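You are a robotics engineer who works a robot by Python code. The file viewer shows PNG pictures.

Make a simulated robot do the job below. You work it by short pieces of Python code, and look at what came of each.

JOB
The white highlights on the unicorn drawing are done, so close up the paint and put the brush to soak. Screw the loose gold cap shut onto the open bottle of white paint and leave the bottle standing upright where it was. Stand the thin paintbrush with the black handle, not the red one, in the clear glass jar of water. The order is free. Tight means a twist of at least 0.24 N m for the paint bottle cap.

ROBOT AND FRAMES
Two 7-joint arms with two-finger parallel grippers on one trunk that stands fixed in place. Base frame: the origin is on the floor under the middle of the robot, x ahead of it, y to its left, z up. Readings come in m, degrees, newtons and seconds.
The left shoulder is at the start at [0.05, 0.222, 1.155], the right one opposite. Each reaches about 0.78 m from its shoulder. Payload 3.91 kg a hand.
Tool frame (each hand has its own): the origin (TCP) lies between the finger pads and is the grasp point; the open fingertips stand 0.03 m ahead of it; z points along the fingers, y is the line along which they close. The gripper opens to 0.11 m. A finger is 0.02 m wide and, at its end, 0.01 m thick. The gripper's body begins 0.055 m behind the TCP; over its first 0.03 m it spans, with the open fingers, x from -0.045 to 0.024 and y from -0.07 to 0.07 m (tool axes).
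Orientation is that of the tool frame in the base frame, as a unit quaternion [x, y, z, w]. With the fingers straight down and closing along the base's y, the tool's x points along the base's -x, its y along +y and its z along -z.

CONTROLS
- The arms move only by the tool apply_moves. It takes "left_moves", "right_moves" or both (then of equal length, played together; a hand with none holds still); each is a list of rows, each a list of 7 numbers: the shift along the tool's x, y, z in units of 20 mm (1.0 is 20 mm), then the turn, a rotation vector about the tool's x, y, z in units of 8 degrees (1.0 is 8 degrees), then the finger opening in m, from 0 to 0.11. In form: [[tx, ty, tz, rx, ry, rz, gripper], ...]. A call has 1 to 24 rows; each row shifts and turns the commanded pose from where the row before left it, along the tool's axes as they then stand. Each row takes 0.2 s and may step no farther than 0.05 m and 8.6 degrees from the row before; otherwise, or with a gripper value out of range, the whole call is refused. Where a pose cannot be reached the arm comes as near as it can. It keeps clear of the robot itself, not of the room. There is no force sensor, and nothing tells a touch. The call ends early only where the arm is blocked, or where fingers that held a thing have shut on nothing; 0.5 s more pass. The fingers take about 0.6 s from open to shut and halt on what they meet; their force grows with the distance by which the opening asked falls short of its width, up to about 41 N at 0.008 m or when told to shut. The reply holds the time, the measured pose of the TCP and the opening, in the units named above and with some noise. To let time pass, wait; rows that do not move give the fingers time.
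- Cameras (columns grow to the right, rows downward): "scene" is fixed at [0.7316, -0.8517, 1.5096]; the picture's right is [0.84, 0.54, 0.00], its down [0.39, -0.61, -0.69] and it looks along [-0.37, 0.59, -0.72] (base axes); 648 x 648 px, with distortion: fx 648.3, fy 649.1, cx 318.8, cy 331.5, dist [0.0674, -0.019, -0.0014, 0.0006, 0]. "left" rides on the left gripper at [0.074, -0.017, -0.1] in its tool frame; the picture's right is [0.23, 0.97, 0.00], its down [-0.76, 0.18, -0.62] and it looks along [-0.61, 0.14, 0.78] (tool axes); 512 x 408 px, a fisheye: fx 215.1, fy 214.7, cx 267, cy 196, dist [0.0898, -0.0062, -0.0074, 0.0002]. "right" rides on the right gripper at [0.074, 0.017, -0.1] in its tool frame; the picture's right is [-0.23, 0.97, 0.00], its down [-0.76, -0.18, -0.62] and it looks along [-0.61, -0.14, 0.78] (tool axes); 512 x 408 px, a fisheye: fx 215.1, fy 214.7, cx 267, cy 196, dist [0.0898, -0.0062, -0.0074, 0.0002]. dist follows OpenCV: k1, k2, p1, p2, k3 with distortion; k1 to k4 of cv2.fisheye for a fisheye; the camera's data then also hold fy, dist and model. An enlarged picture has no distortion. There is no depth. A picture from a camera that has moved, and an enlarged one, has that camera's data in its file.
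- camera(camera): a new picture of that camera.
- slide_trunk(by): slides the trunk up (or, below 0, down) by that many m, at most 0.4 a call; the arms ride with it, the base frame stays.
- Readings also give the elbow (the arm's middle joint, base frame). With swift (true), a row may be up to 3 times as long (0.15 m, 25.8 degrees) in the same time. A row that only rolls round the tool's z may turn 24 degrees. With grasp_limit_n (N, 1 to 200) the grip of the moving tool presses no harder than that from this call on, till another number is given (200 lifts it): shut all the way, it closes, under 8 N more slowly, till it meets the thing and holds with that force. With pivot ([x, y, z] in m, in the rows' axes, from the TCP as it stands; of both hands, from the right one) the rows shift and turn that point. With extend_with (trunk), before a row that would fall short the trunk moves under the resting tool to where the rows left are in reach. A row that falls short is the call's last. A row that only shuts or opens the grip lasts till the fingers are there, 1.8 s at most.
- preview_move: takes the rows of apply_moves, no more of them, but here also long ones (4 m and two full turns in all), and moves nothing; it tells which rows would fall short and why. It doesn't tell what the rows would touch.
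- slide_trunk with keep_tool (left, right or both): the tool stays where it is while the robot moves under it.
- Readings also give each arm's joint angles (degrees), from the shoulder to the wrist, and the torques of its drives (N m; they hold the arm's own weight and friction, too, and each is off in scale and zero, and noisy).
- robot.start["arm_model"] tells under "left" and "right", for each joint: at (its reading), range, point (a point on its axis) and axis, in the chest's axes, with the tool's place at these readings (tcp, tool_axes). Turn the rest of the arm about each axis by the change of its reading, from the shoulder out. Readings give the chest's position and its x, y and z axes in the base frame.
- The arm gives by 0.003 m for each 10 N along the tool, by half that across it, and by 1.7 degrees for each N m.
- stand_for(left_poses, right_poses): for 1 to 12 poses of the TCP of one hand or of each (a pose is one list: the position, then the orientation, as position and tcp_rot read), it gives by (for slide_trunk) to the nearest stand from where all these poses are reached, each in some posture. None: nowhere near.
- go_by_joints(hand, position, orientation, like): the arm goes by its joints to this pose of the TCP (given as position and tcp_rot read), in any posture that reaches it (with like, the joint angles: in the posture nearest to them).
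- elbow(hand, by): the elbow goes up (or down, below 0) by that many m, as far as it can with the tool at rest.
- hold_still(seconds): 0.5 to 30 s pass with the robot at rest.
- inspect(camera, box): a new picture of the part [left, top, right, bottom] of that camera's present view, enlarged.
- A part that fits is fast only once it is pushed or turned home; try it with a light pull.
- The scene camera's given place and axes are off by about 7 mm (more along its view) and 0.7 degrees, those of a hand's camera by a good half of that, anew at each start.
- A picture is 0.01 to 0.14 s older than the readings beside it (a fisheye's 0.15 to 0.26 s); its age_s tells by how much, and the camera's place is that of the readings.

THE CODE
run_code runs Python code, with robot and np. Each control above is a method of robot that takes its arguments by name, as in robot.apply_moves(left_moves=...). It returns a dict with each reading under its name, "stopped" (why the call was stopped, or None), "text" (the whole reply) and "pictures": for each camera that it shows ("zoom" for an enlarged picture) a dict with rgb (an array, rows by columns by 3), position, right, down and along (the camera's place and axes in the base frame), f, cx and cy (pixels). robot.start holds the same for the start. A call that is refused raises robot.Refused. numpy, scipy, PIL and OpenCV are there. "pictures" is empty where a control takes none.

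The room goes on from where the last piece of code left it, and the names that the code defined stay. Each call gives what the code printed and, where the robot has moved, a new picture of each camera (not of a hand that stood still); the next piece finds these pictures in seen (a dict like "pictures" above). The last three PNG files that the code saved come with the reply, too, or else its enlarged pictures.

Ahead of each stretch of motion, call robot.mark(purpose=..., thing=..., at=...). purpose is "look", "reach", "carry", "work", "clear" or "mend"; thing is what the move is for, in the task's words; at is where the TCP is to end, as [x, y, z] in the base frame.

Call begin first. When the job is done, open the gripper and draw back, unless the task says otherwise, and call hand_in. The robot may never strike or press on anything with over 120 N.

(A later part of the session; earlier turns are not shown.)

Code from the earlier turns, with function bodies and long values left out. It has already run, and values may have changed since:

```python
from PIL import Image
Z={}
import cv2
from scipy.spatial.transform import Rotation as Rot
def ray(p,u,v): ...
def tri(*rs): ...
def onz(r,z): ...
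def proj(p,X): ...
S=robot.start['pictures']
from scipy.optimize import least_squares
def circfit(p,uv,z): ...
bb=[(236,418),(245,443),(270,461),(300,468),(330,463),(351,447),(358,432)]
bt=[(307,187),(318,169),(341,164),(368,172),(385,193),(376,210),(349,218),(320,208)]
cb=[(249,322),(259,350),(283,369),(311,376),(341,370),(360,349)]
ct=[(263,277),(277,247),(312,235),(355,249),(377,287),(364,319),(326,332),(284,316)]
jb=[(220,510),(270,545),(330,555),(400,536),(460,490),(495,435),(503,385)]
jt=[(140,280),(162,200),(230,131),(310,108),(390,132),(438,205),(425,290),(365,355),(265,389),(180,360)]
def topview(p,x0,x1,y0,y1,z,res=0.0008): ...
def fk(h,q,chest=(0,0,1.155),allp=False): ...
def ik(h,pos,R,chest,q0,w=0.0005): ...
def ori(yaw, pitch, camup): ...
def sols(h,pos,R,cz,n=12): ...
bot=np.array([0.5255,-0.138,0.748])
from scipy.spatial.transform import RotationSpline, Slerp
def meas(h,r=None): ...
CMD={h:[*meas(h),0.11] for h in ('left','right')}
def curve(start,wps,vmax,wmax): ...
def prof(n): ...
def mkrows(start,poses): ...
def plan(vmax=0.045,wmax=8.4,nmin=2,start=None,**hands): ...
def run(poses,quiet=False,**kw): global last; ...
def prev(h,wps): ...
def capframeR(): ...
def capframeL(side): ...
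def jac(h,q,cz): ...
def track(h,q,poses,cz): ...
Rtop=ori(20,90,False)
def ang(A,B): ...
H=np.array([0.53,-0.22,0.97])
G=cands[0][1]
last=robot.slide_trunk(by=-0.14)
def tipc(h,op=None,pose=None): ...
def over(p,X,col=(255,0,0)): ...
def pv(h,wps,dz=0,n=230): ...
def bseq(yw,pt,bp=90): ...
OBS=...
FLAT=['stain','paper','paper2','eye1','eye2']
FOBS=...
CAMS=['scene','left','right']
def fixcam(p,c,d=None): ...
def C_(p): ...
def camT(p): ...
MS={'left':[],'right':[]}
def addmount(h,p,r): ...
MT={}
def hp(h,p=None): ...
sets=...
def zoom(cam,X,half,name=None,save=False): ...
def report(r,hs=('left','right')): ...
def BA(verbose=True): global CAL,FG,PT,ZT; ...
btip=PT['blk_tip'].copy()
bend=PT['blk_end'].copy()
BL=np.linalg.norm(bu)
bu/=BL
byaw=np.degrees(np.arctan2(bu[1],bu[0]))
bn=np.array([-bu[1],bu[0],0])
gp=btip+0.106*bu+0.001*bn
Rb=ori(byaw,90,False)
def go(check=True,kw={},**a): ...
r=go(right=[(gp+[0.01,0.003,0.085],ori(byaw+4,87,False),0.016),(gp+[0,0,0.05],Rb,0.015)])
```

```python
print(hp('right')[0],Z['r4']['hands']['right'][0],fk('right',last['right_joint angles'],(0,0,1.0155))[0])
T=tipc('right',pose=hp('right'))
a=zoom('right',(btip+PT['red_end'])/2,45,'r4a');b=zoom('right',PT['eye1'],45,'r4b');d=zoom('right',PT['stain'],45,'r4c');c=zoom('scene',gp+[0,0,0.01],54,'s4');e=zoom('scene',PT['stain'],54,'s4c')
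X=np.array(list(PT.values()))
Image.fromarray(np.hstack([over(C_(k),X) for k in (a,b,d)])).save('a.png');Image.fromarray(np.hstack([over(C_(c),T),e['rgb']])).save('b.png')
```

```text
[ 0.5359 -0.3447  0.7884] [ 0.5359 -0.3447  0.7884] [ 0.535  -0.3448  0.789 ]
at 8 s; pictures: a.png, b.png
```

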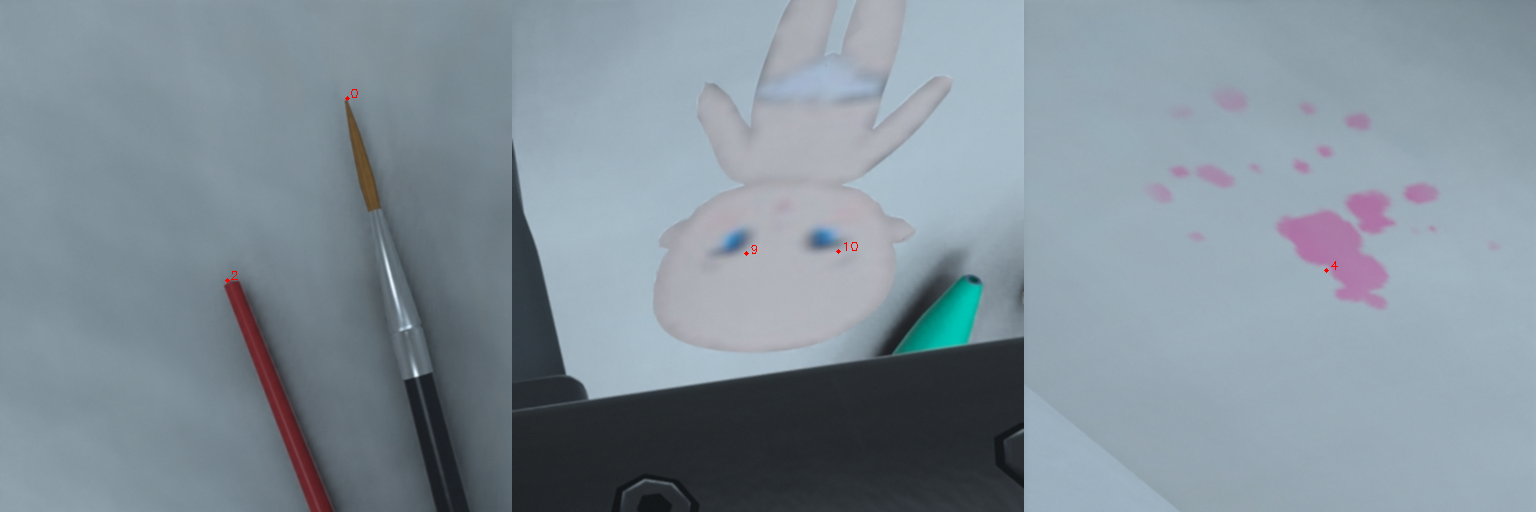

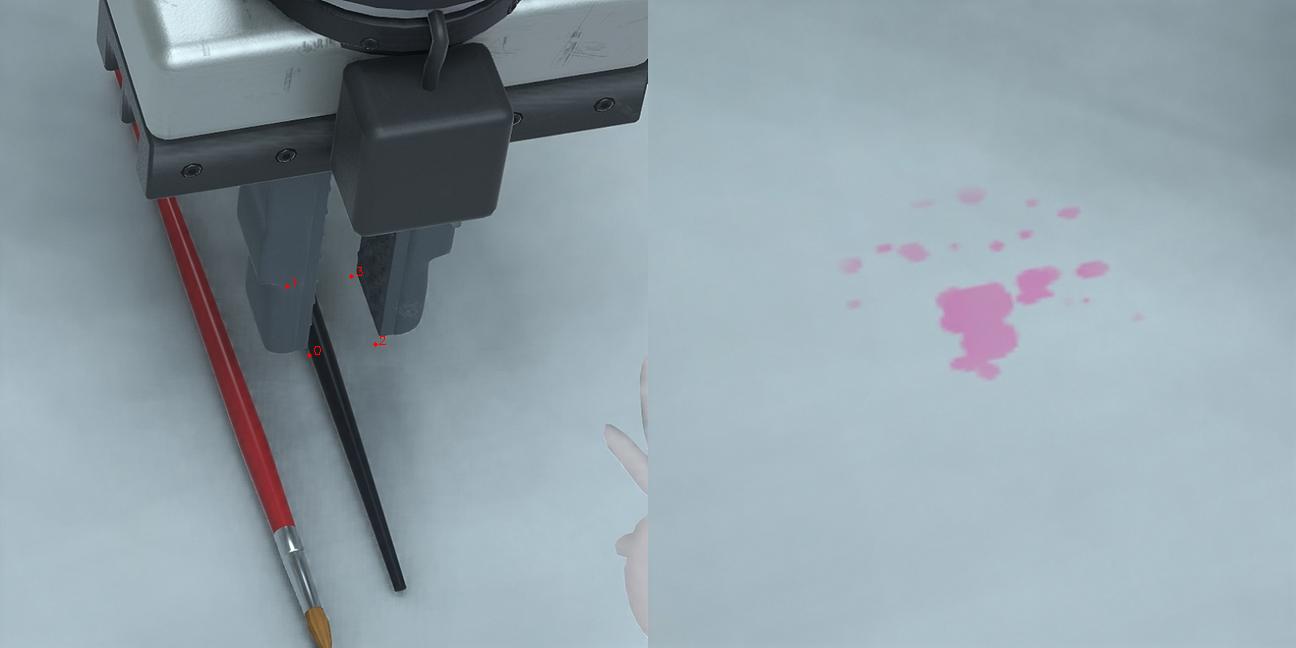

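```python
OBS['blk_tip'].append(('r4a',346,100));OBS['red_end'].append(('r4a',232,284))
OBS['eye1'].append(('r4b',735-512,242));OBS['eye2'].append(('r4b',823-512,239))
OBS['d1']=[('r4c',1357-1024,121.5),('s4c',1068-648,213)];OBS['d2']=[('r4c',1420-1024,193),('s4c',1092-648,270),('r2',103,133),('l1',176,143.5)];OBS['d3']=[('r4c',1197-1024,237),('s4c',853-648,304)]
OBS['fer']=[('r4a',375,210),('brush',266,78)]
del OBS['stain'];FLAT=['d1','d2','d3','paper','paper2','eye1','eye2']
FOBS+=[('s4','right',.0155,{2:(381,335),0:(310,349)}),('r4','right',.0155,{1:(189,273),3:(299,249)})]
def BA(verbose=True):
    global CAL,PT,ZT,FG,DD
    names=list(OBS);keys={}
    def key(n,h): return keys.setdefault((h,tuple(Z[n]['hands'][h][0].round(4).tolist())),len(keys))
    for v in OBS.values():
        for n,*_ in v:
            if Z[n]['cam']!='scene': key(n,Z[n]['cam'])
    for n,h,*_ in FOBS:
        key(n,h)
        if Z[n]['cam']!='scene': key(n,Z[n]['cam'])
    N=len(names);K=len(keys)
    x0=np.r_[np.concatenate([CAL[c] for c in CAMS]),ZT,FG,np.concatenate([tri(*[ray(C_(n),u,v) for n,u,v in OBS[k]])[0] for k in names]),np.zeros(6*K)]
    def f(x,lab=None):
        C=dict(zip(CAMS,x[:18].reshape(3,6)));P=x[22:22+3*N].reshape(-1,3);D=x[22+3*N:].reshape(-1,6);fg=x[19:22];r=[];cache={}
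        def cam(n):
            if n not in cache: c=Z[n]['cam'];cache[n]=fixcam(Z[n],C[c],None if c=='scene' else D[key(n,c)])
            return cache[n]
        def sg(n): return 2.0 if Z[n]['f']>1000 else 1.0
        for k,X in zip(names,P):
            for n,u,v in OBS[k]:
                e=(proj(cam(n),X)[0]-[u,v])/sg(n);r.append(e)
                if lab is not None: lab.append((k,n,e))
        for n,h,op,d in FOBS:
            p,R=Z[n]['hands'][h];dd=D[key(n,h)];p=p+dd[:3];R=cv2.Rodrigues(dd[3:].copy())[0]@R
            for i,uv in d.items():
                e=(proj(cam(n),p+R@[(2*(i%2)-1)*(0.01+fg[0]),(2*(i//2)-1)*(op/2+fg[1]),0.03+fg[2]])[0]-uv)/sg(n);r.append(e)
                if lab is not None: lab.append((i,n,e))
        r.append(C['scene']/np.r_[.005,.005,.009,[.008]*3])
        for h in ('left','right'): r.append(C[h]/np.r_[[.004]*3,[.006]*3])
        r.append((D/np.r_[[.0007]*3,[.002]*3]).ravel());r.append(fg/[.001,.001,.0005])
        r.append([(P[names.index(k)][2]-x[18])/0.0003 for k in FLAT])
        return np.concatenate(r)
    s=least_squares(f,x0,x_scale=0.001,loss='soft_l1',f_scale=2,max_nfev=25);x=s.x;lab=[];f(x,lab)
    CAL=dict(zip(CAMS,x[:18].reshape(3,6)));PT=dict(zip(names,x[22:22+3*N].reshape(-1,3)));ZT=x[18];FG=x[19:22];DD=dict(zip(keys,x[22+3*N:].reshape(-1,6)))
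    sd=np.sqrt(np.diag(np.linalg.inv(s.jac.T@s.jac)))
    print('rms',np.sqrt((s.fun**2).mean()),'ZT',ZT,sd[18],'FG',FG);print(CAL)
    print([(a,b,e.round(1)) for a,b,e in lab if np.abs(e).max()>1.5])
    for k,v in DD.items(): print(k,v)
    if verbose:
        for i,k in enumerate(names): print(k,PT[k],sd[22+3*i:25+3*i])
BA()
```

```text
rms 0.5326646848369336 ZT 0.7391408844853276 0.0009291388021808055 FG [-0.0002  0.0009 -0.    ]
{'scene': array([ 0.0027,  0.0011, -0.0075, -0.0029, -0.0007, -0.0041]), 'left': array([ 0.0003,  0.0053,  0.0018, -0.0003,  0.0032,  0.0094]), 'right': array([ 0.0007, -0.0033, -0.0026,  0.0037,  0.0058, -0.0027])}
[('blk_tip', 'r1', array([ 1.6, -1. ]))]
('right', (0.2316, -0.3306, 1.107)) [-0.0001 -0.0001  0.      0.0002 -0.0016 -0.0006]
('left', (0.3366, -0.0602, 1.0871)) [-0.0002  0.     -0.0002  0.0001 -0.0007  0.0001]
('right', (0.2318, -0.3315, 0.968)) [ 0.0001  0.0006 -0.0004  0.0015  0.0008  0.0004]
('left', (0.3367, -0.0609, 0.9475)) [-0.     -0.0002  0.0003 -0.      0.001  -0.0006]
('right', (0.5359, -0.3447, 0.7884)) [ 0.0001  0.0001  0.0023 -0.0008  0.0014  0.0014]
('right', (0.635, -0.3171, 0.8377)) [ 0.0001 -0.0004 -0.0014 -0.0009  0.0005 -0.0002]
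blk_tip [ 0.4589 -0.267   0.7431] [0.0005 0.0005 0.001 ]
blk_end [ 0.5801 -0.3926  0.7412] [0.0006 0.0006 0.001 ]
red_end [ 0.45   -0.2961  0.741 ] [0.0005 0.0005 0.001 ]
red_tip [ 0.5752 -0.4176  0.7427] [0.0006 0.0006 0.001 ]
bottle_top [ 0.5279 -0.1325  0.8266] [0.0007 0.0009 0.0012]
cap_top [ 0.6964 -0.32    0.7589] [0.0007 0.0006 0.001 ]
paper [ 0.2798 -0.4255  0.7391] [0.0007 0.0008 0.001 ]
paper2 [ 0.3145 -0.6772  0.7392] [0.0012 0.0012 0.001 ]
eye1 [ 0.6297 -0.3492  0.7392] [0.0006 0.0005 0.0009]
eye2 [ 0.6439 -0.3398  0.7392] [0.0006 0.0005 0.0009]
pk [ 0.779  -0.314   0.7422] [0.0008 0.0008 0.0012]
ye [ 0.8076 -0.2482  0.7419] [0.0009 0.0009 0.0013]
te [ 0.8185 -0.2345  0.7421] [0.0009 0.0009 0.0013]
d1 [ 0.4254 -0.3916  0.7391] [0.0005 0.0006 0.0009]
d2 [ 0.4392 -0.4024  0.7392] [0.0005 0.0006 0.0009]
d3 [ 0.3971 -0.4414  0.739 ] [0.0006 0.0006 0.001 ]
fer [ 0.4672 -0.2755  0.7432] [0.0005 0.0005 0.0014]
at 8 s; pictures: none, as the robot has not moved
```

```python
p=CMD['right'][0]+[0,0,-0.0205]-0.0005*bn
P=plan(right=[(p,Rb,0.015)],vmax=0.015)
P['right']+=[(p,Rb,0.015),(p,Rb,0.0)]
t=pv('right',P['right']);print(t)
if 'every' in t:
    run(P,grasp_limit_n=25)
    a=zoom('right',gp+[0,0,0.003],45,'r5');c=zoom('scene',gp+[0,0,0.0],54,'s5')
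    Image.fromarray(a['rgb']).save('a.png');Image.fromarray(c['rgb']).save('b.png')
```

```text
every row is in reach
rows 5
t 9.7 stopped None chest [-0.001, 0.0003, 1.0154]
right [ 0.535  -0.3458  0.7695] read [ 0.5348 -0.3452  0.7708] err [ 0.0009 -0.0026 -0.0005] rot err [ 0.08 -0.26 -0.06] open 0.0051 
   q [-66.7, 143.9, 31.6, 70.3, -52.7, 58.9, -120.6] tau [9.51, 2.14, 2.22, -2.62, 0.01, 0.02, -0.01] elbow [0.2847, -0.3877, 1.0964]
at 10 s; pictures: scene, right, a.png, b.png
```

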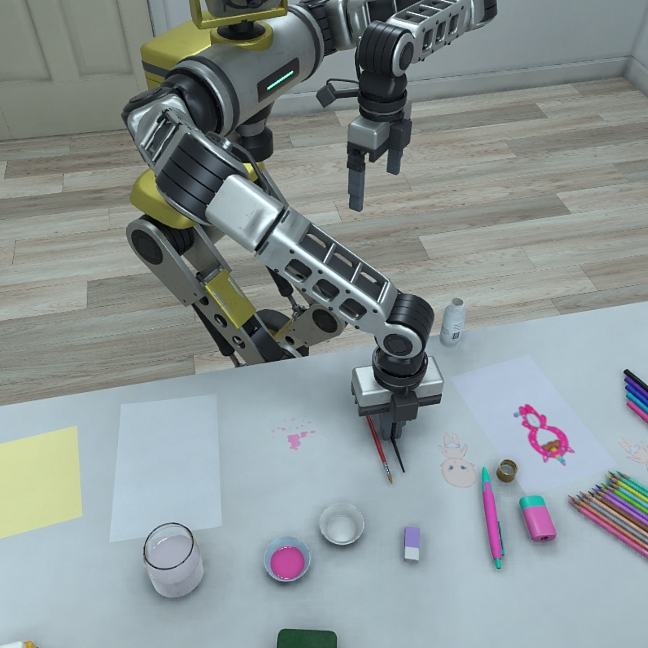

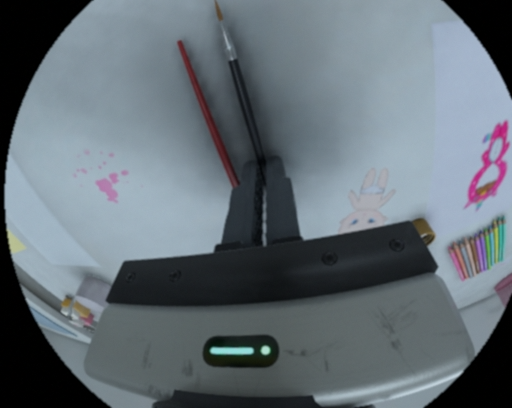

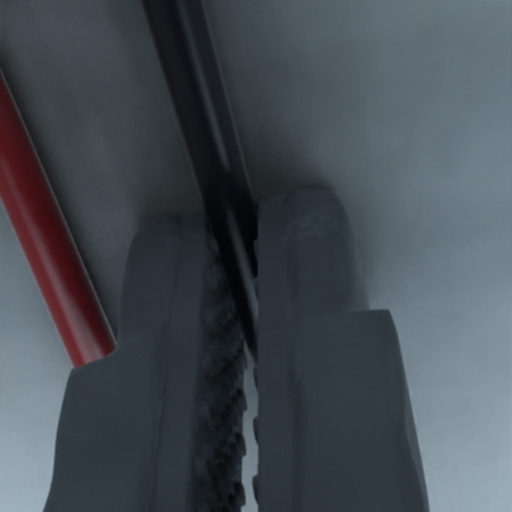

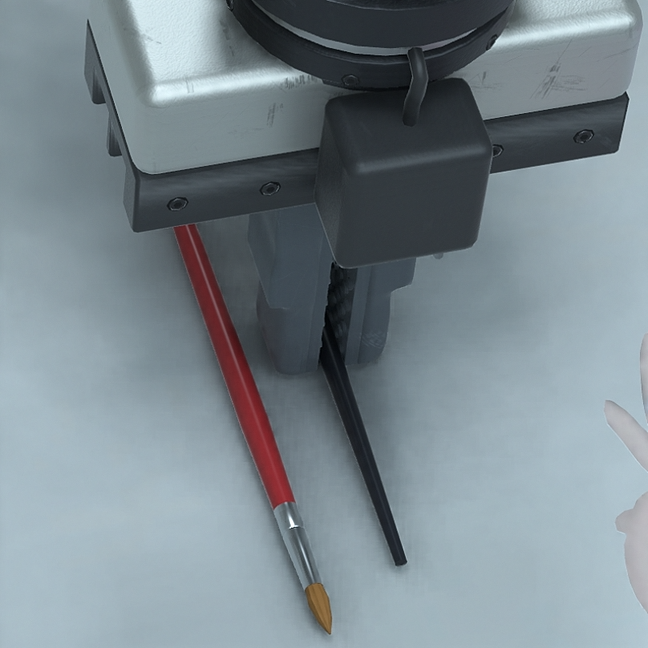

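```python
CMD['right'][0]=CMD['right'][0]+[0.0012,-0.0022,0]
p0,R0,_=CMD['right']
tipT=R0.T@(PT['blk_tip']-p0);tipT[1]=0;endT=R0.T@(PT['blk_end']-p0);endT[1]=0;print(tipT,endT)
jc=circfit(C_('jar'),jb,ZT+0.001)[0];print(jc,circfit(C_('jar'),jt,ZT+0.0695)[0])
jar=np.array([jc[0],jc[1],0.740]);jy=-32;Rj=ori(jy,27,False);jd=np.array([np.cos(np.radians(jy)),np.sin(np.radians(jy)),0])
pj=jar-0.0126*jd+[0,0,0.008]-Rj@tipT;ph=jar+[0,0,0.09]-Rj@tipT
robot.mark(purpose='carry',thing='thin paintbrush with the black handle',at=[float(x) for x in pj])
wp=[(p0+[0,0,0.04],R0,0),(p0+[-0.025,-0.06,0.15],ori(-42,68,False),0),(ph+[0.015,0.04,0.012],ori(jy-1,30,False),0),(ph,Rj,0)]
P=plan(right=wp)
print(np.array([p+R@tipT for p,R,g in P['right']]))
t=pv('right',P['right']+[(pj,Rj,0)]);print(t)
if 'every' in t:
    run(P)
    p,R=hp('right');X=[p+R@tipT,p+R@endT,jar+[0,0,0.069]]
    a=zoom('right',X[0],60,'r6');c=zoom('scene',X[0]+[0,0,0.02],80,'s6')
    Image.fromarray(over(C_(a),X)).save('a.png');Image.fromarray(over(C_(c),X)).save('b.png')
```

```text
[0.1094 0.     0.0269] [-0.0651  0.      0.0287]
[ 0.4122 -0.6614  0.0314] [ 0.4121 -0.6616  0.028 ]
[[ 0.4592 -0.2667  0.7634]
 [ 0.4586 -0.2714  0.7971]
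 [ 0.4535 -0.2918  0.826 ]
 [ 0.4462 -0.3229  0.8492]
 [ 0.4399 -0.3632  0.8538]
 [ 0.4353 -0.4131  0.8529]
 [ 0.4317 -0.4639  0.8514]
 [ 0.4287 -0.5149  0.8494]
 [ 0.4258 -0.5661  0.8469]
 [ 0.4227 -0.6177  0.8435]
 [ 0.4158 -0.6473  0.8357]
 [ 0.4122 -0.6614  0.83  ]]
every row is in reach
rows 12
t 12.6 stopped None chest [-0.001, 0.0002, 1.0155]
right [ 0.4361 -0.676   0.9409] read [ 0.4348 -0.6762  0.9403] err [ 0.0021 -0.001   0.0012] rot err [-0.36 -0.1  -0.03] open 0.0051 
   q [24.0, 110.6, -43.1, 91.4, -127.8, 19.7, -115.9] tau [3.34, 14.92, 5.41, -2.21, -0.46, -0.27, 0.02] elbow [0.0278, -0.5073, 1.1025]
at 13 s; pictures: scene, right, a.png, b.png
```

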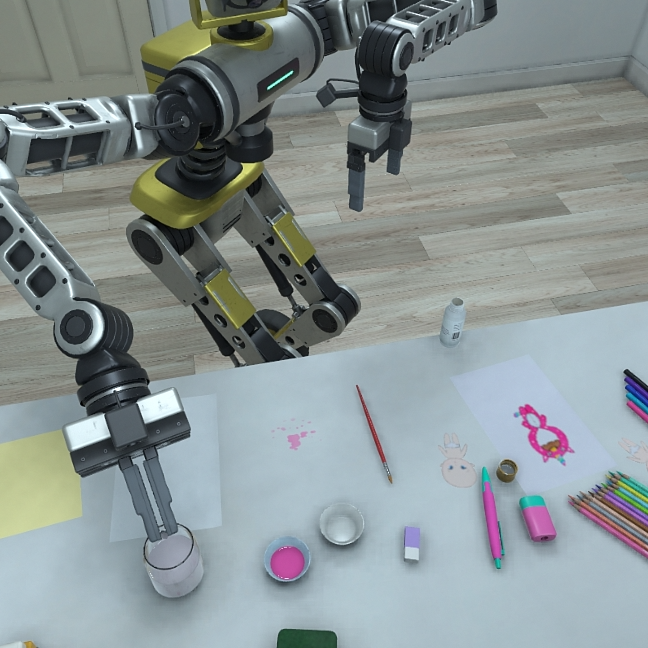

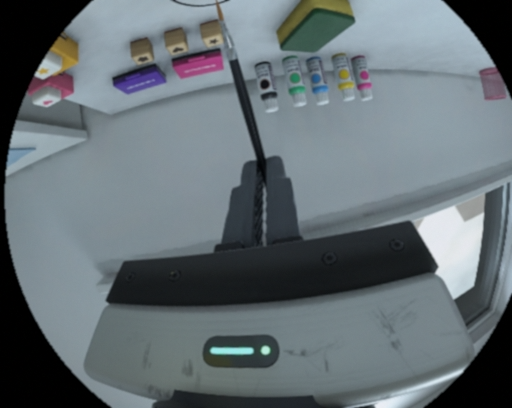

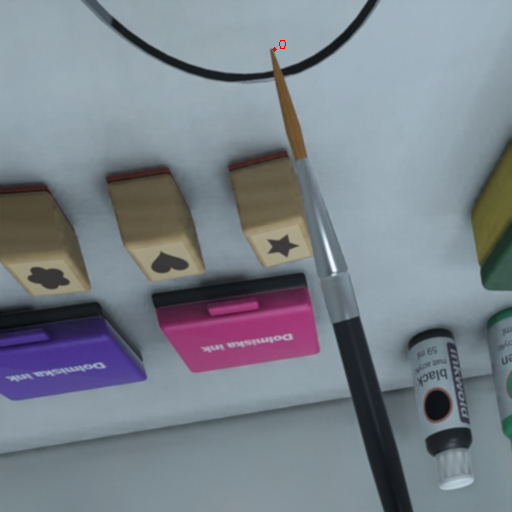

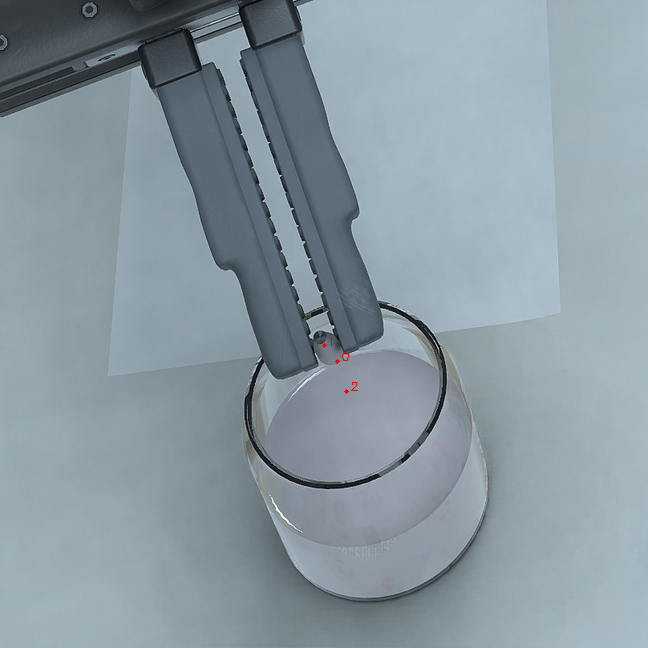

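```python
pj2=pj-[0.0012,-0.0008,0.0008]
r=go(right=[(pj2,Rj,0)],vmax=0.025)
def ring(c,r,n=24,R=np.eye(3)):
    a=np.linspace(0,2*np.pi,n,endpoint=False);return np.array(c)+r*np.stack([np.cos(a),np.sin(a),0*a],1)@R.T
def dots(p,X,col=(255,0,0),im=None):
    im=p['rgb'].copy() if im is None else im
    for u,v in proj(C_(p),X):
        if abs(u)<5000 and abs(v)<5000: cv2.circle(im,(int(round(u)),int(round(v))),1,col,-1)
    return im
p,R=hp('right');X=np.vstack([p+R@tipT,p+R@endT,ring(jar+[0,0,0.0688],0.028)]);print(X[0])
a=zoom('right',jar+[0,0,0.04],90,'r7');c=zoom('scene',jar+[0,0,0.05],70,'s7')
Image.fromarray(dots(a,X)).save('a.png');Image.fromarray(dots(c,X)).save('b.png')
```

```text
rows 5
t 13.8 stopped None chest [-0.0009, 0.0001, 1.0155]
right [ 0.4235 -0.6673  0.8592] read [ 0.4236 -0.6675  0.8573] err [0.0014 0.0003 0.0023] rot err [-0.29 -0.01  0.11] open 0.0051 
   q [40.9, 103.5, -65.7, 93.7, -157.9, 20.2, -92.7] tau [3.57, 13.14, 5.17, -1.17, -0.47, -0.06, 0.0] elbow [0.0212, -0.518, 1.0586]
[ 0.4019 -0.6533  0.7494]
at 14 s; pictures: scene, right, a.png, b.png
```

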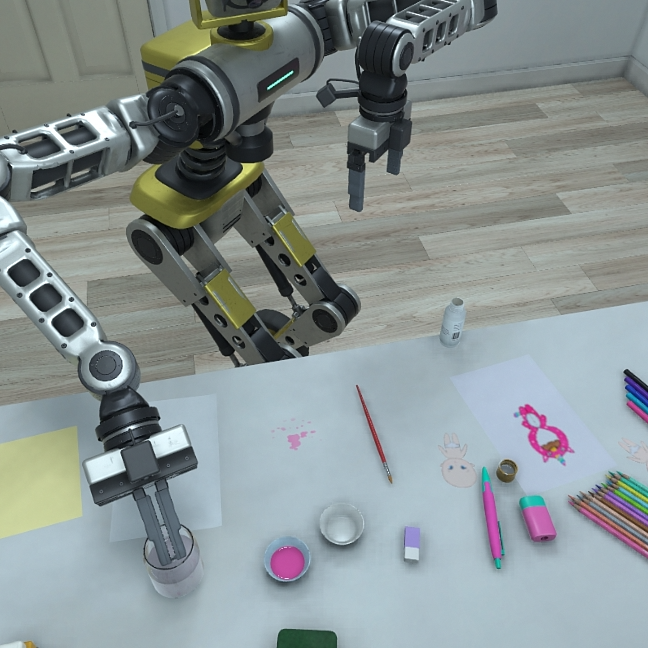

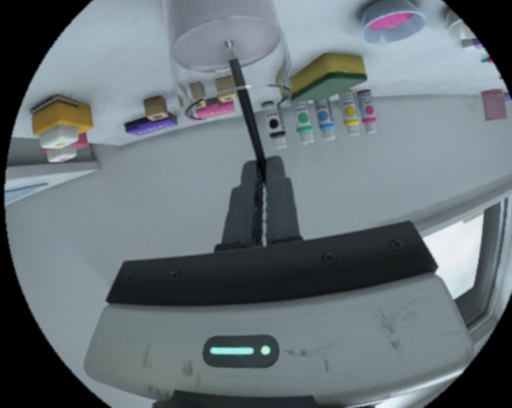

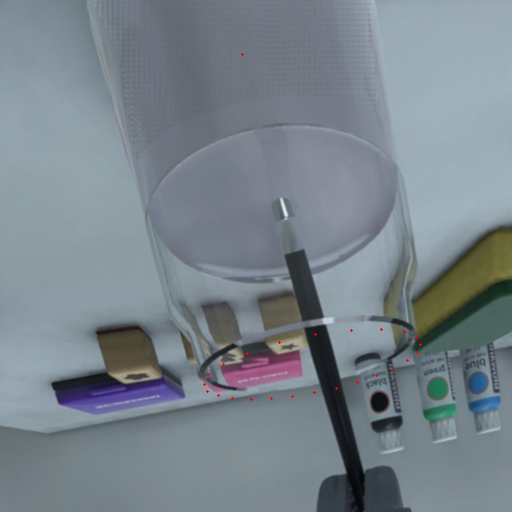

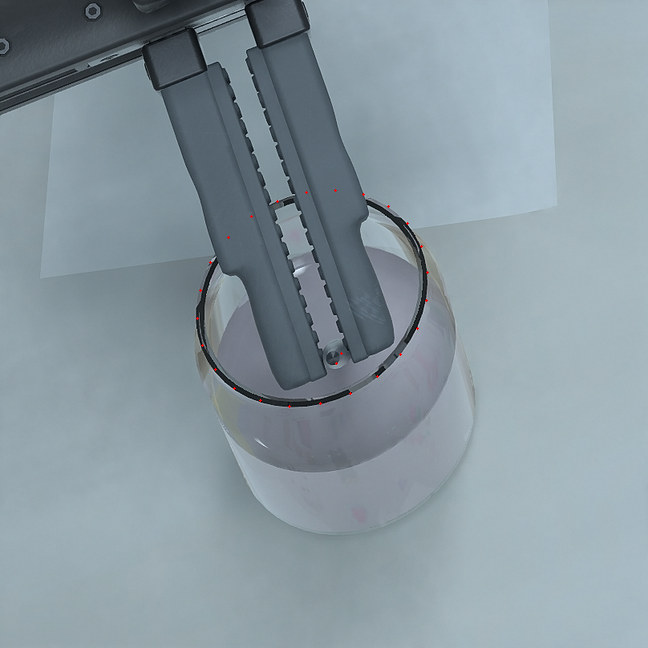

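```python
p=CMD['right'][0]+0.0045*Rj[:,0]
run({'right':[(p,Rj,0)]},quiet=True)
pb=p-0.045*Rj[:,2]+[0,0,0.015]
robot.mark(purpose='clear',thing='thin paintbrush with the black handle',at=[float(x) for x in pb])
P={'right':[(p,Rj,0.02)]+plan(start={'right':(p,Rj,0.02)},right=[(pb,ori(jy,31,False),0.036)],vmax=0.03)['right']}
t=pv('right',P['right']);print(t)
if 'every' in t: run(P)
a=zoom('right',jar+[0,0,0.08],90,'r8');c=zoom('scene',jar+[0,0,0.05],70,'s8')
Image.fromarray(a['rgb']).save('a.png');Image.fromarray(c['rgb']).save('b.png')
```

```text
every row is in reach
rows 5
t 16.3 stopped None chest [-0.0009, 0.0002, 1.0155]
right [ 0.3879 -0.645   0.8877] read [ 0.3889 -0.6453  0.8871] err [ 0.0015  0.0002 -0.0007] rot err [-0.08  0.15 -0.1 ] open 0.0366 
   q [34.5, 114.8, -60.9, 103.8, -146.2, 20.4, -96.8] tau [2.31, 12.71, 4.94, -2.48, -0.51, -0.01, -0.03] elbow [-0.0026, -0.499, 1.1102]
at 16 s; pictures: scene, right, a.png, b.png
```

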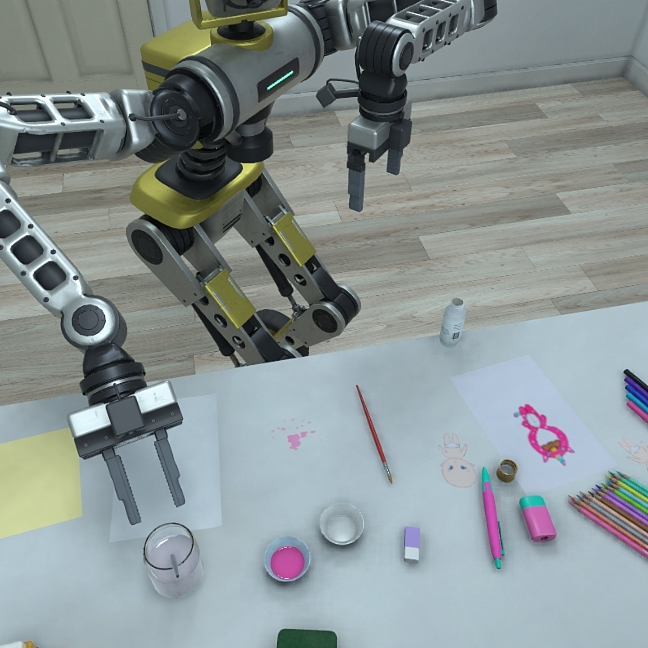

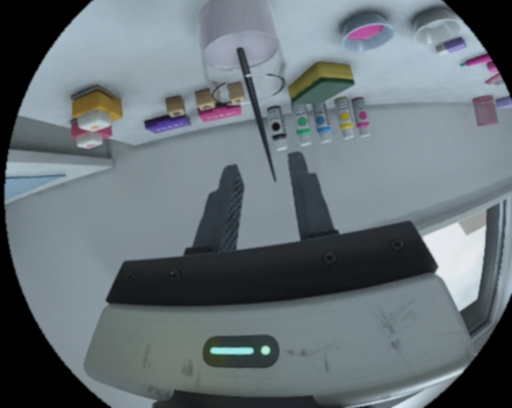

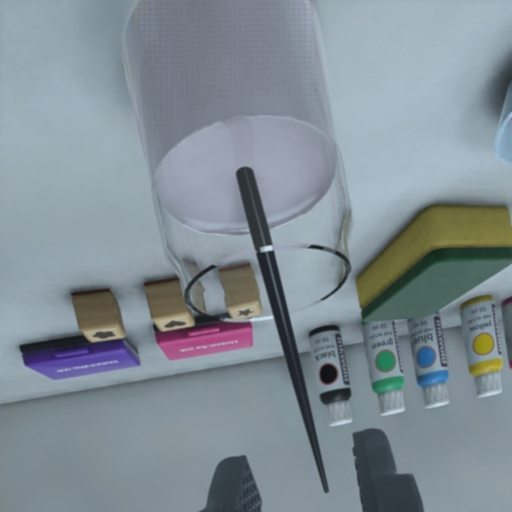

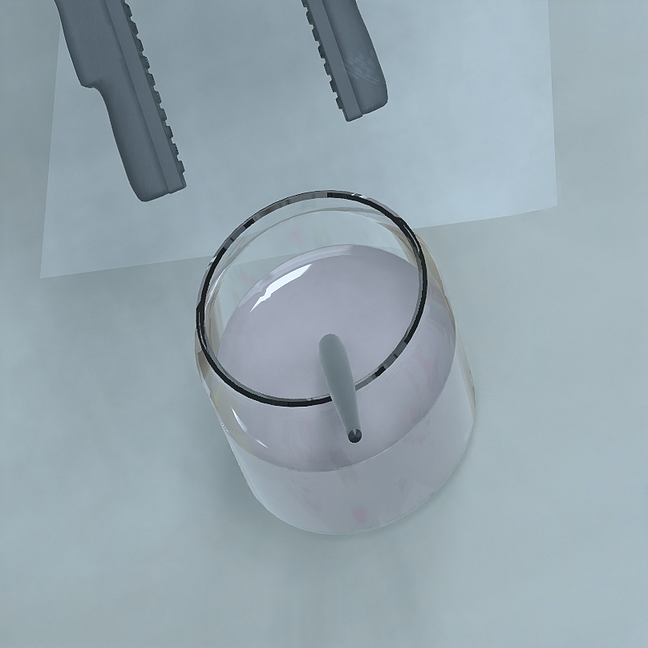

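```python
ZTab=0.7395;capc=np.array([0.6965,-0.3198,ZTab]);cyaw=-3;Rc=ori(cyaw,55,False);cf=np.array([np.cos(np.radians(cyaw)),np.sin(np.radians(cyaw)),0])
pg=capc-0.003*cf+[0,0,0.0055]-Rc@[0.01,0,0.03];print(pg)
pre=pg-0.04*Rc[:,2]
RR=G@capframeR()
tail=[(pg,Rc,0.036),(pg+[0,0,0.05],Rc,0),(H-0.025*RR[:,2],RR,0),(H-0.08*RR[:,2],RR,0),(bot+[0,-0.03,0.2],Rtop,0),(bot+[0,0,0.11],Rtop,0)]
opts={}
for k,(via,Rv) in dict(a=([0.50,-0.46,0.865],ori(-20,45,False)),b=([0.48,-0.45,0.84],ori(-20,42,False)),c=([0.54,-0.5,0.85],ori(-20,45,False)),d=([0.46,-0.42,0.86],ori(-20,45,False))).items():
    opts[k]=plan(right=[(np.array(via),Rv,0.036),(pg-0.075*Rc[:,2]+[0,-0.008,0],ori(cyaw-2,54,False),0.036),(pre,Rc,0.036)])
    print(k,len(opts[k]['right']),pv('right',opts[k]['right']+tail))
```

```text
[ 0.6845 -0.3192  0.7753]
a 12 every row is in reach
b 13 every row is in reach
c 12 every row is in reach
d 13 every row is in reach
at 16 s; pictures: scene
```

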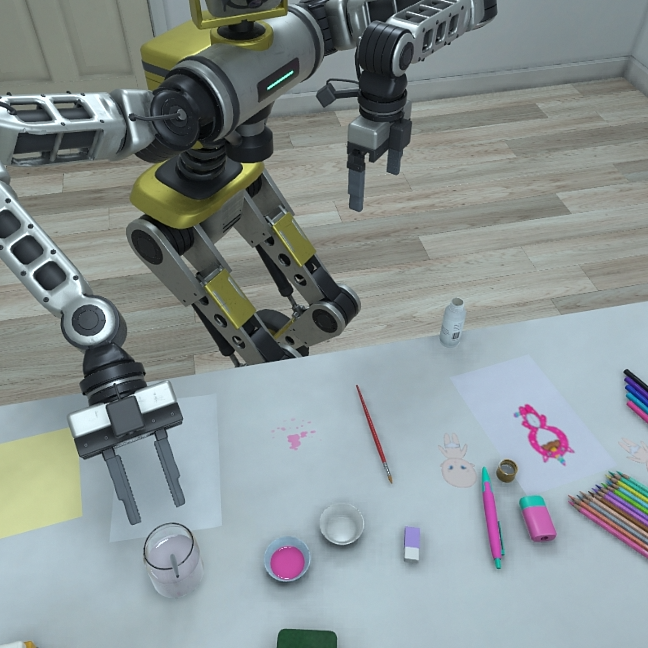

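```python
CMD['right'][0]=CMD['right'][0]+[0.001,0,0]
robot.mark(purpose='reach',thing='gold cap',at=[float(x) for x in pg])
P=plan(right=[(np.array([0.50,-0.48,0.85]),ori(-20,43,False),0.036),(pg-0.075*Rc[:,2]+[0,-0.008,0],ori(cyaw-2,54,False),0.036),(pre,Rc,0.036)])
t=pv('right',P['right']+tail);print(t)
if 'every' in t:
    run(P)
    T=tipc('right',pose=hp('right'));X=np.vstack([T,ring(capc+[0,0,0.0195],0.0125),ring(capc+[0,0,0.001],0.0125)])
    a=zoom('right',capc+[0,0,0.025],55,'r9');c=zoom('scene',capc+[-0.01,0,0.02],54,'s9')
    Image.fromarray(dots(a,X)).save('a.png');Image.fromarray(dots(c,X)).save('b.png')
```

```text
every row is in reach
rows 12
t 19.1 stopped None chest [-0.0009, 0.0002, 1.0154]
right [ 0.661  -0.3146  0.8101] read [ 0.6604 -0.3145  0.8086] err [-0.0006  0.0033  0.002 ] rot err [-0.02  0.11 -0.32] open 0.0366 
   q [61.4, 34.8, -44.7, 66.4, -135.7, 71.2, -158.8] tau [11.21, 2.06, 3.66, 2.92, -0.34, -0.5, 0.02] elbow [0.2811, -0.3795, 0.9081]
at 19 s; pictures: scene, right, a.png, b.png
```

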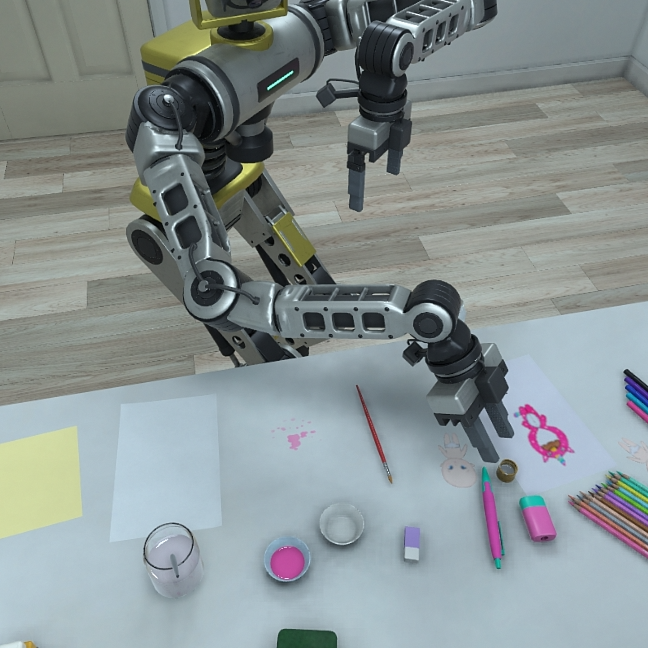

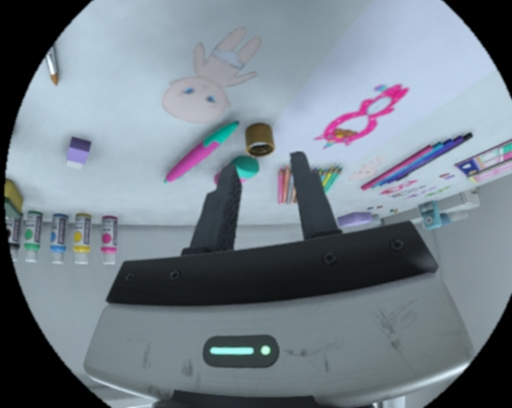

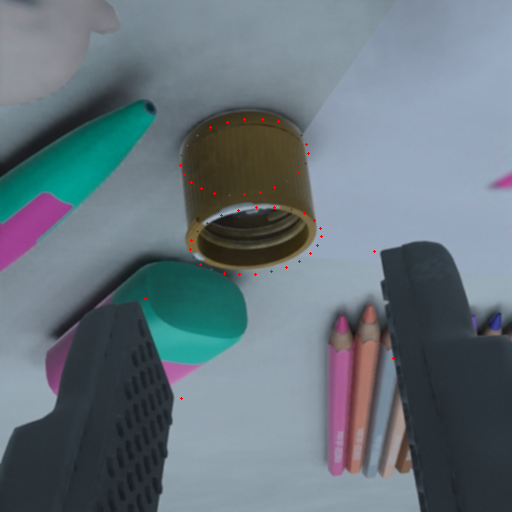

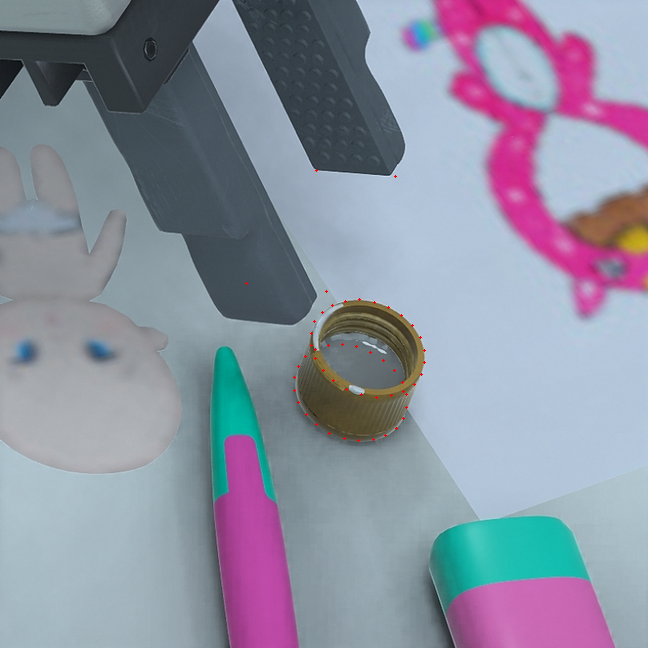

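```python
OBS['cap_top'].append(('r9',251,236));OBS['pk'].append(('r9',343,315));OBS['cap_top'].append(('s9',368,347))
FOBS+=[('s9','right',.0365,{3:(313,169),2:(390,175),0:(317,296)}),('r9','right',.0365,{1:(138,302),3:(381,251)})]
BA(False);print(PT['cap_top'])
def truepose(h):
    p,R=hp(h);d=DD[(h,tuple(p.round(4).tolist()))];return p+d[:3],cv2.Rodrigues(d[3:].copy())[0]@R
tp,tR=truepose('right');print(tp-CMD['right'][0])
CMD['right'][0]=tp
capc=np.array([*PT['cap_top'][:2],ZT]);pg=capc-0.003*cf+[0,0,0.0055]-Rc@[0.01,0,0.03]
P=plan(right=[(pg,Rc,0.033)],vmax=0.018);P['right']+=[(pg,Rc,0.033),(pg,Rc,0.0)]
t=pv('right',P['right']);print(t)
if 'every' in t:
    run(P,grasp_limit_n=20)
    T=tipc('right',pose=hp('right'));X=np.vstack([T,ring(capc+[0,0,0.0195],0.0125),ring(capc+[0,0,0.001],0.0125)])
    a=zoom('right',capc+[0,0,0.012],45,'r10');c=zoom('scene',capc+[-0.01,0,0.02],54,'s10')
    Image.fromarray(dots(a,X)).save('a.png');Image.fromarray(dots(c,X)).save('b.png')
```

```text
rms 0.6862263004178762 ZT 0.738491525439169 0.0007759090217937749 FG [-0.0002  0.001  -0.    ]
{'scene': array([ 0.0026,  0.0009, -0.0082, -0.0033, -0.0005, -0.0041]), 'left': array([ 0.0001,  0.0053,  0.0017, -0.    ,  0.0041,  0.0098]), 'right': array([ 0.0006, -0.0033, -0.0026,  0.0038,  0.0066, -0.0019])}
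[('blk_tip', 'r1', array([ 1.6, -1. ])), ('cap_top', 'r9', array([3.5, 0.9])), (1, 'r3f', array([-1.6, -0.4])), (0, 's3', array([-0.7,  1.7])), (3, 's9', array([ 2.1, -1.5])), (2, 's9', array([ 2.2, -1.6])), (0, 's9', array([ 2.2, -1.5]))]
('right', (0.2316, -0.3306, 1.107)) [-0.0002 -0.0001  0.0001 -0.0002 -0.0011 -0.0008]
('left', (0.3366, -0.0602, 1.0871)) [-0.0001  0.0001 -0.0001  0.0001 -0.0007  0.0001]
('right', (0.2318, -0.3315, 0.968)) [-0.      0.0006 -0.0005  0.0014  0.0013  0.0002]
('left', (0.3367, -0.0609, 0.9475)) [ 0.0001 -0.0001  0.0003  0.0001  0.0011 -0.0006]
('right', (0.5359, -0.3447, 0.7884)) [ 0.0001  0.0003  0.0018 -0.0009  0.0021  0.0014]
('right', (0.635, -0.3171, 0.8377)) [ 0.0002 -0.0004 -0.002  -0.0012  0.0017 -0.0001]
('right', (0.661, -0.3146, 0.8101)) [-0.0001 -0.0004  0.0003  0.0008 -0.0023  0.001 ]
[ 0.6965 -0.32    0.7581]
[-0.0007  0.003   0.0023]
every row is in reach
rows 7
t 21.5 stopped None chest [-0.0005, 0.0005, 1.0142]
right [ 0.6843 -0.3219  0.7737] read [ 0.6845 -0.3211  0.7729] err [-0.0002 -0.0025 -0.0006] rot err [-0.07 -0.27 -0.26] open 0.0244 
   q [63.3, 30.8, -48.6, 53.8, -134.1, 62.5, -162.8] tau [10.31, 3.06, 2.94, 3.03, -0.17, -0.29, -0.01] elbow [0.2898, -0.3623, 0.9075]
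at 21 s; pictures: scene, right, a.png, b.png
```

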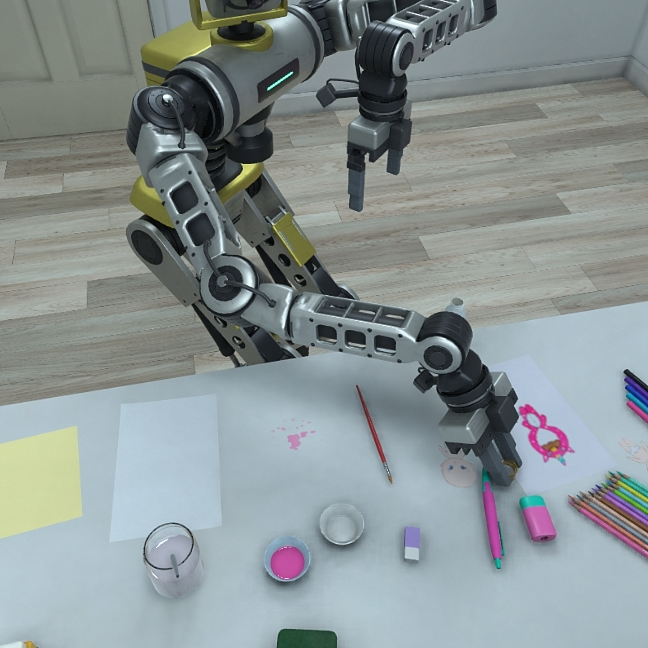

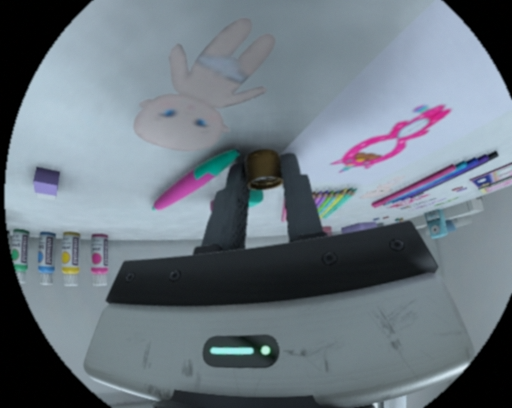

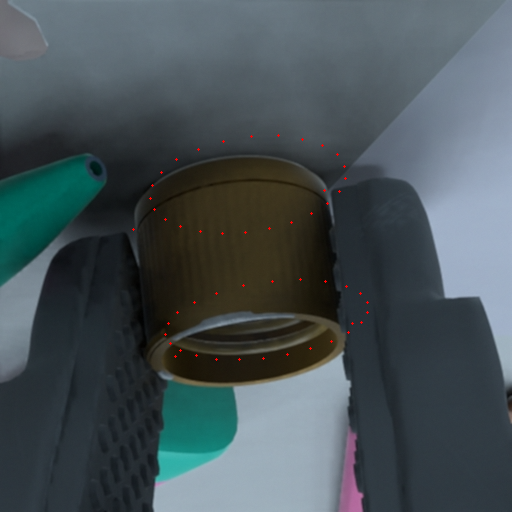

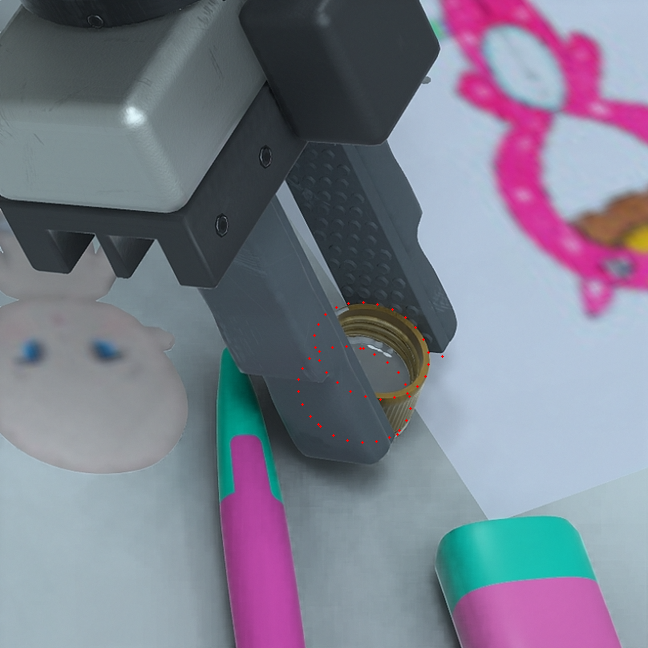

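```python
CMD['right'][0]=CMD['right'][0]+[0,-0.0022,-0.0006]
def circres(p,uv,c,a,r):
    a=a/np.linalg.norm(a);e1=np.cross(a,[0.3,0.5,0.81]);e1/=np.linalg.norm(e1);e2=np.cross(a,e1)
    t=np.linspace(0,2*np.pi,361);Q=proj(p,c+r*(np.outer(np.cos(t),e1)+np.outer(np.sin(t),e2)));out=[]
    for q in np.array(uv,float):
        i=np.argmin(np.linalg.norm((Q[:-1]+Q[1:])/2-q,axis=1));d=Q[i+1]-Q[i];d/=np.linalg.norm(d);w=q-Q[i];out.append(d[0]*w[1]-d[1]*w[0])
    return np.array(out)
pr,Rr=Z['r10']['hands']['right'];cam=C_('r10')
rim=[(146,352),(200,386),(240,386),(300,372),(335,351),(346,332),(330,318),(290,312),(250,312),(200,322),(165,336)]
top=[(160,182),(200,162),(250,156),(300,168),(322,184)]
s=least_squares(lambda x:np.r_[circres(cam,rim,x[:3],np.array([0,0,1.]),0.0125),circres(cam,top,x[:3]-[0,0,x[3]],np.array([0,0,1.]),x[4]),(Rr.T@(x[:3]-pr))[1]*3000],[0.696,-0.322,0.758,0.019,0.012],x_scale=0.001)
print(s.x,s.fun.round(1))
CH=0.019
capR=Rr.T@(s.x[:3]-[0,0,CH/2]-pr);capR[1]=0;print('cap centre in R',capR,'finger corners in cap frame',[(capframeR()@(np.array([sx,0,0.03])-capR)) for sx in (0.01,-0.01)])
bot=np.array([0.5282,-0.1328,0.7395]);BT=0.8265
thL=25;Lyaw=-45;Rpl=ori(Lyaw,thL,False);FL=capframeL(1)
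capL=np.array([0,0,0.022])-FL.T@[0,0,0.005];print('cap in L',capL)
H=np.array([0.55,-0.215,0.92])
p0=CMD['right'][0];good=[]
Gs=Rot.random(200000,random_state=2);RRs=Gs*Rot.from_matrix(capframeR());RLs=Gs*Rot.from_matrix(FL)
f=lambda A,B:np.degrees((Rot.from_matrix(A).inv()*B).magnitude())
a=np.stack([f(Rc,RRs),f(Rtop,RRs),f(ori(0,90,False),RLs),f(Rpl,RLs)],1);zR=RRs.apply([0,0,1.]);zL=RLs.apply([0,0,1.])
for zmax in (0.2,0.0,-0.15):
    cost=(a**2).sum(1)**.5+1000*((zL[:,1]>-0.4)|(zR[:,1]<0.3)|(zL[:,0]<0.2)|(zR[:,2]>zmax)|(zL[:,2]>-0.4))
    i=np.argmin(cost);G=Gs[i].as_matrix();RR=G@capframeR();RL=G@FL;hr=H-RR@capR;hl=H-RL@capL;good.append(G)
    print(zmax,a[i].round(),zR[i].round(2),zL[i].round(2),G[:,2].round(2))
    print('  R',pv('right',[(p0+[0,0,0.04],Rc,0),(hr,RR,0),(hr-0.05*RR[:,2],RR,0),(bot+[0,-0.03,0.2],Rtop,0),(bot+[0,0,0.11],Rtop,0)]))
    pl=np.array([*bot[:2],BT+0.005])-Rpl@capL
    print('  L',pv('left',[(hl-0.05*RL[:,2],RL,0),(hl,RL,0),(pl+[0,0,0.03],Rpl,0),(pl,Rpl,0),(pl-[0,0,0.06],Rpl,0)]))
    for h,p,R in (('right',hr,RR),('left',hl,RL),('left',pl,Rpl)): print('  ',ik(h,p,R,(0,0,1.015),np.array(last[h+'_joint angles']),0.01)[0].round())
```

```text
[ 0.697  -0.3232  0.7609  0.0195  0.0125] [ 0.6  0.4  1.4  0.1 -2.7 -0.3  0.3 -1.1  0.1 -0.2  0.1 -3.3  1.5  2.
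 -0.8  0.8 -1.9]
cap centre in R [0.0025 0.     0.0256] finger corners in cap frame [array([-0.0036,  0.    ,  0.008 ]), array([ 0.0127,  0.    , -0.0035])]
cap in L [0.0045 0.     0.0241]
0.2 [ 75. 103.  79. 114.] [0.84 0.51 0.19] [ 0.22 -0.88 -0.43] [ 0.58  0.77 -0.29]
  R every row is in reach
  L every row is in reach
   [  16.   55.  -24.  112. -119.   -3. -145.]
   [ 82.   2. -77.  63. -78.  36. -83.]
   [  82.   16.  -98.   98. -160.   40. -107.]
0.0 [ 64.  89.  90. 131.] [ 0.78  0.62 -0.08] [ 0.21 -0.88 -0.43] [ 0.36  0.8  -0.47]
  R every row is in reach
  L every row is in reach
   [  17.   35.    2.  111. -103.   46. -165.]
   [ 83.   2. -78.  63. -75.  37. -66.]
   [  82.   16.  -98.   98. -160.   40. -107.]
-0.15 [ 60.  82.  96. 139.] [ 0.72  0.67 -0.19] [ 0.22 -0.87 -0.44] [ 0.24  0.81 -0.53]
  R every row is in reach
  L every row is in reach
   [  23.   38.   -1.  108.  -99.   54. -161.]
   [ 83.   2. -80.  64. -76.  35. -56.]
   [  82.   16.  -98.   98. -160.   40. -107.]
at 21 s; pictures: scene
```

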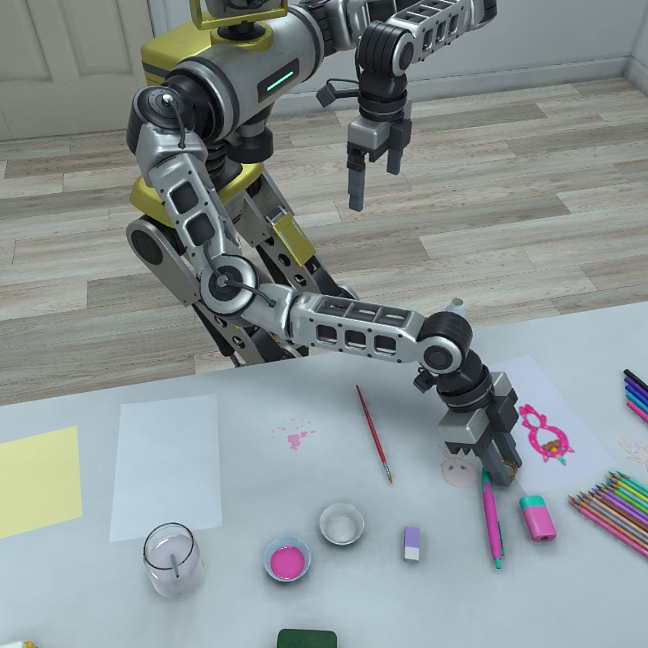

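```python
from scipy.spatial import cKDTree
def box(lo,hi,s):
    g=[np.linspace(a,b,max(2,int(np.ceil((b-a)/s))+1)) for a,b in zip(lo,hi)];X=np.stack(np.meshgrid(*g,indexing='ij'),-1)
    m=np.zeros(X.shape[:3],bool);m[[0,-1]]=1;m[:,[0,-1]]=1;m[:,:,[0,-1]]=1;return X[m]
def gcloud(h,p,R,op):
    o=op/2;sy=0.017 if h=='right' else -0.017;B=[]
    for s in (1,-1):
        B+=[box((-.01,o,.005),(.01,o+.011,.03),.002)*[1,s,1],box((-.011,o,-.055),(.011,o+.017,.005),.003)*[1,s,1]]
    B+=[box((-.024,-.07,-.1),(.024,.07,-.055),.006),box((-.045,-.017,-.1),(-.02,.017,-.055),.006),box((-.042,-.042,-.23),(.042,.042,-.1),.008),box((.056,sy-.018,-.125),(.096,sy+.018,-.088),.006)]
    return np.vstack(B)@R.T+p
def gap(L,R_): return cKDTree(gcloud('left',*L)).query(gcloud('right',*R_))[0].min()
G=good[1];RR=G@capframeR();RL=G@FL;H=np.array([0.55,-0.215,0.945])
capL=np.array([0,0,0.0215])-FL.T@[0,0,0.007]
hr=H-RR@capR;hl=H-RL@capL
print('gap at handover',gap((hl,RL,0.025),(hr,RR,0.025)),gap((hl,RL,0.04),(hr,RR,0.025)),gap((hl,RL,0.025),(hr,RR,0.04)))
P=plan(right=[(p0+[-0.008,0,0.04],Rc,0),(hr,RR,0)],left=[(hl-0.075*RL[:,2]+[-0.02,0,0],Slerp([0,1],Rot.from_matrix([CMD['left'][1],RL]))(0.88).as_matrix(),0.045),(hl-0.035*RL[:,2],RL,0.04)])
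print([round(gap(l,(r[0],r[1],0.025)),3) for l,r in zip(P['left'],P['right'])])
t1=pv('right',P['right']);t2=pv('left',P['left']+[(hl,RL,0)]);print(t1,t2)
if 'every' in t1 and 'every' in t2:
    robot.mark(purpose='carry',thing='gold cap',at=[float(x) for x in hr])
    run(P)
```

```text
gap at handover 0.0037137436728882705 0.008701729542347094 0.005048628394789605
[np.float64(0.213), np.float64(0.197), np.float64(0.191), np.float64(0.192), np.float64(0.183), np.float64(0.16), np.float64(0.139), np.float64(0.115), np.float64(0.09), np.float64(0.08), np.float64(0.059), np.float64(0.026), np.float64(0.015)]
every row is in reach every row is in reach
rows 13
t 24.4 stopped None chest [0.0001, 0.0007, 1.0146]
right [ 0.5305 -0.2328  0.9493] read [ 0.5304 -0.2327  0.9481] err [-0.0007 -0.0007  0.0005] rot err [-0.04  0.09  0.28] open 0.0244 
   q [22.3, 53.0, -12.0, 112.2, -96.4, 31.0, -155.3] tau [6.92, 7.25, 4.18, 2.75, 0.24, -0.75, -0.04] elbow [0.1386, -0.4585, 0.8543]
left [ 0.5402 -0.1586  0.965 ] read [ 0.5404 -0.1603  0.9671] err [-0.0008  0.0013 -0.0013] rot err [-0.03  0.18 -0.06] open 0.0408 
   q [85.2, 7.9, -75.4, 70.5, -76.9, 40.4, -60.7] tau [9.61, -0.02, 7.51, 1.38, 0.21, -1.22, 0.08] elbow [0.3467, 0.2413, 0.9959]
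at 24 s; pictures: scene, right, left
```

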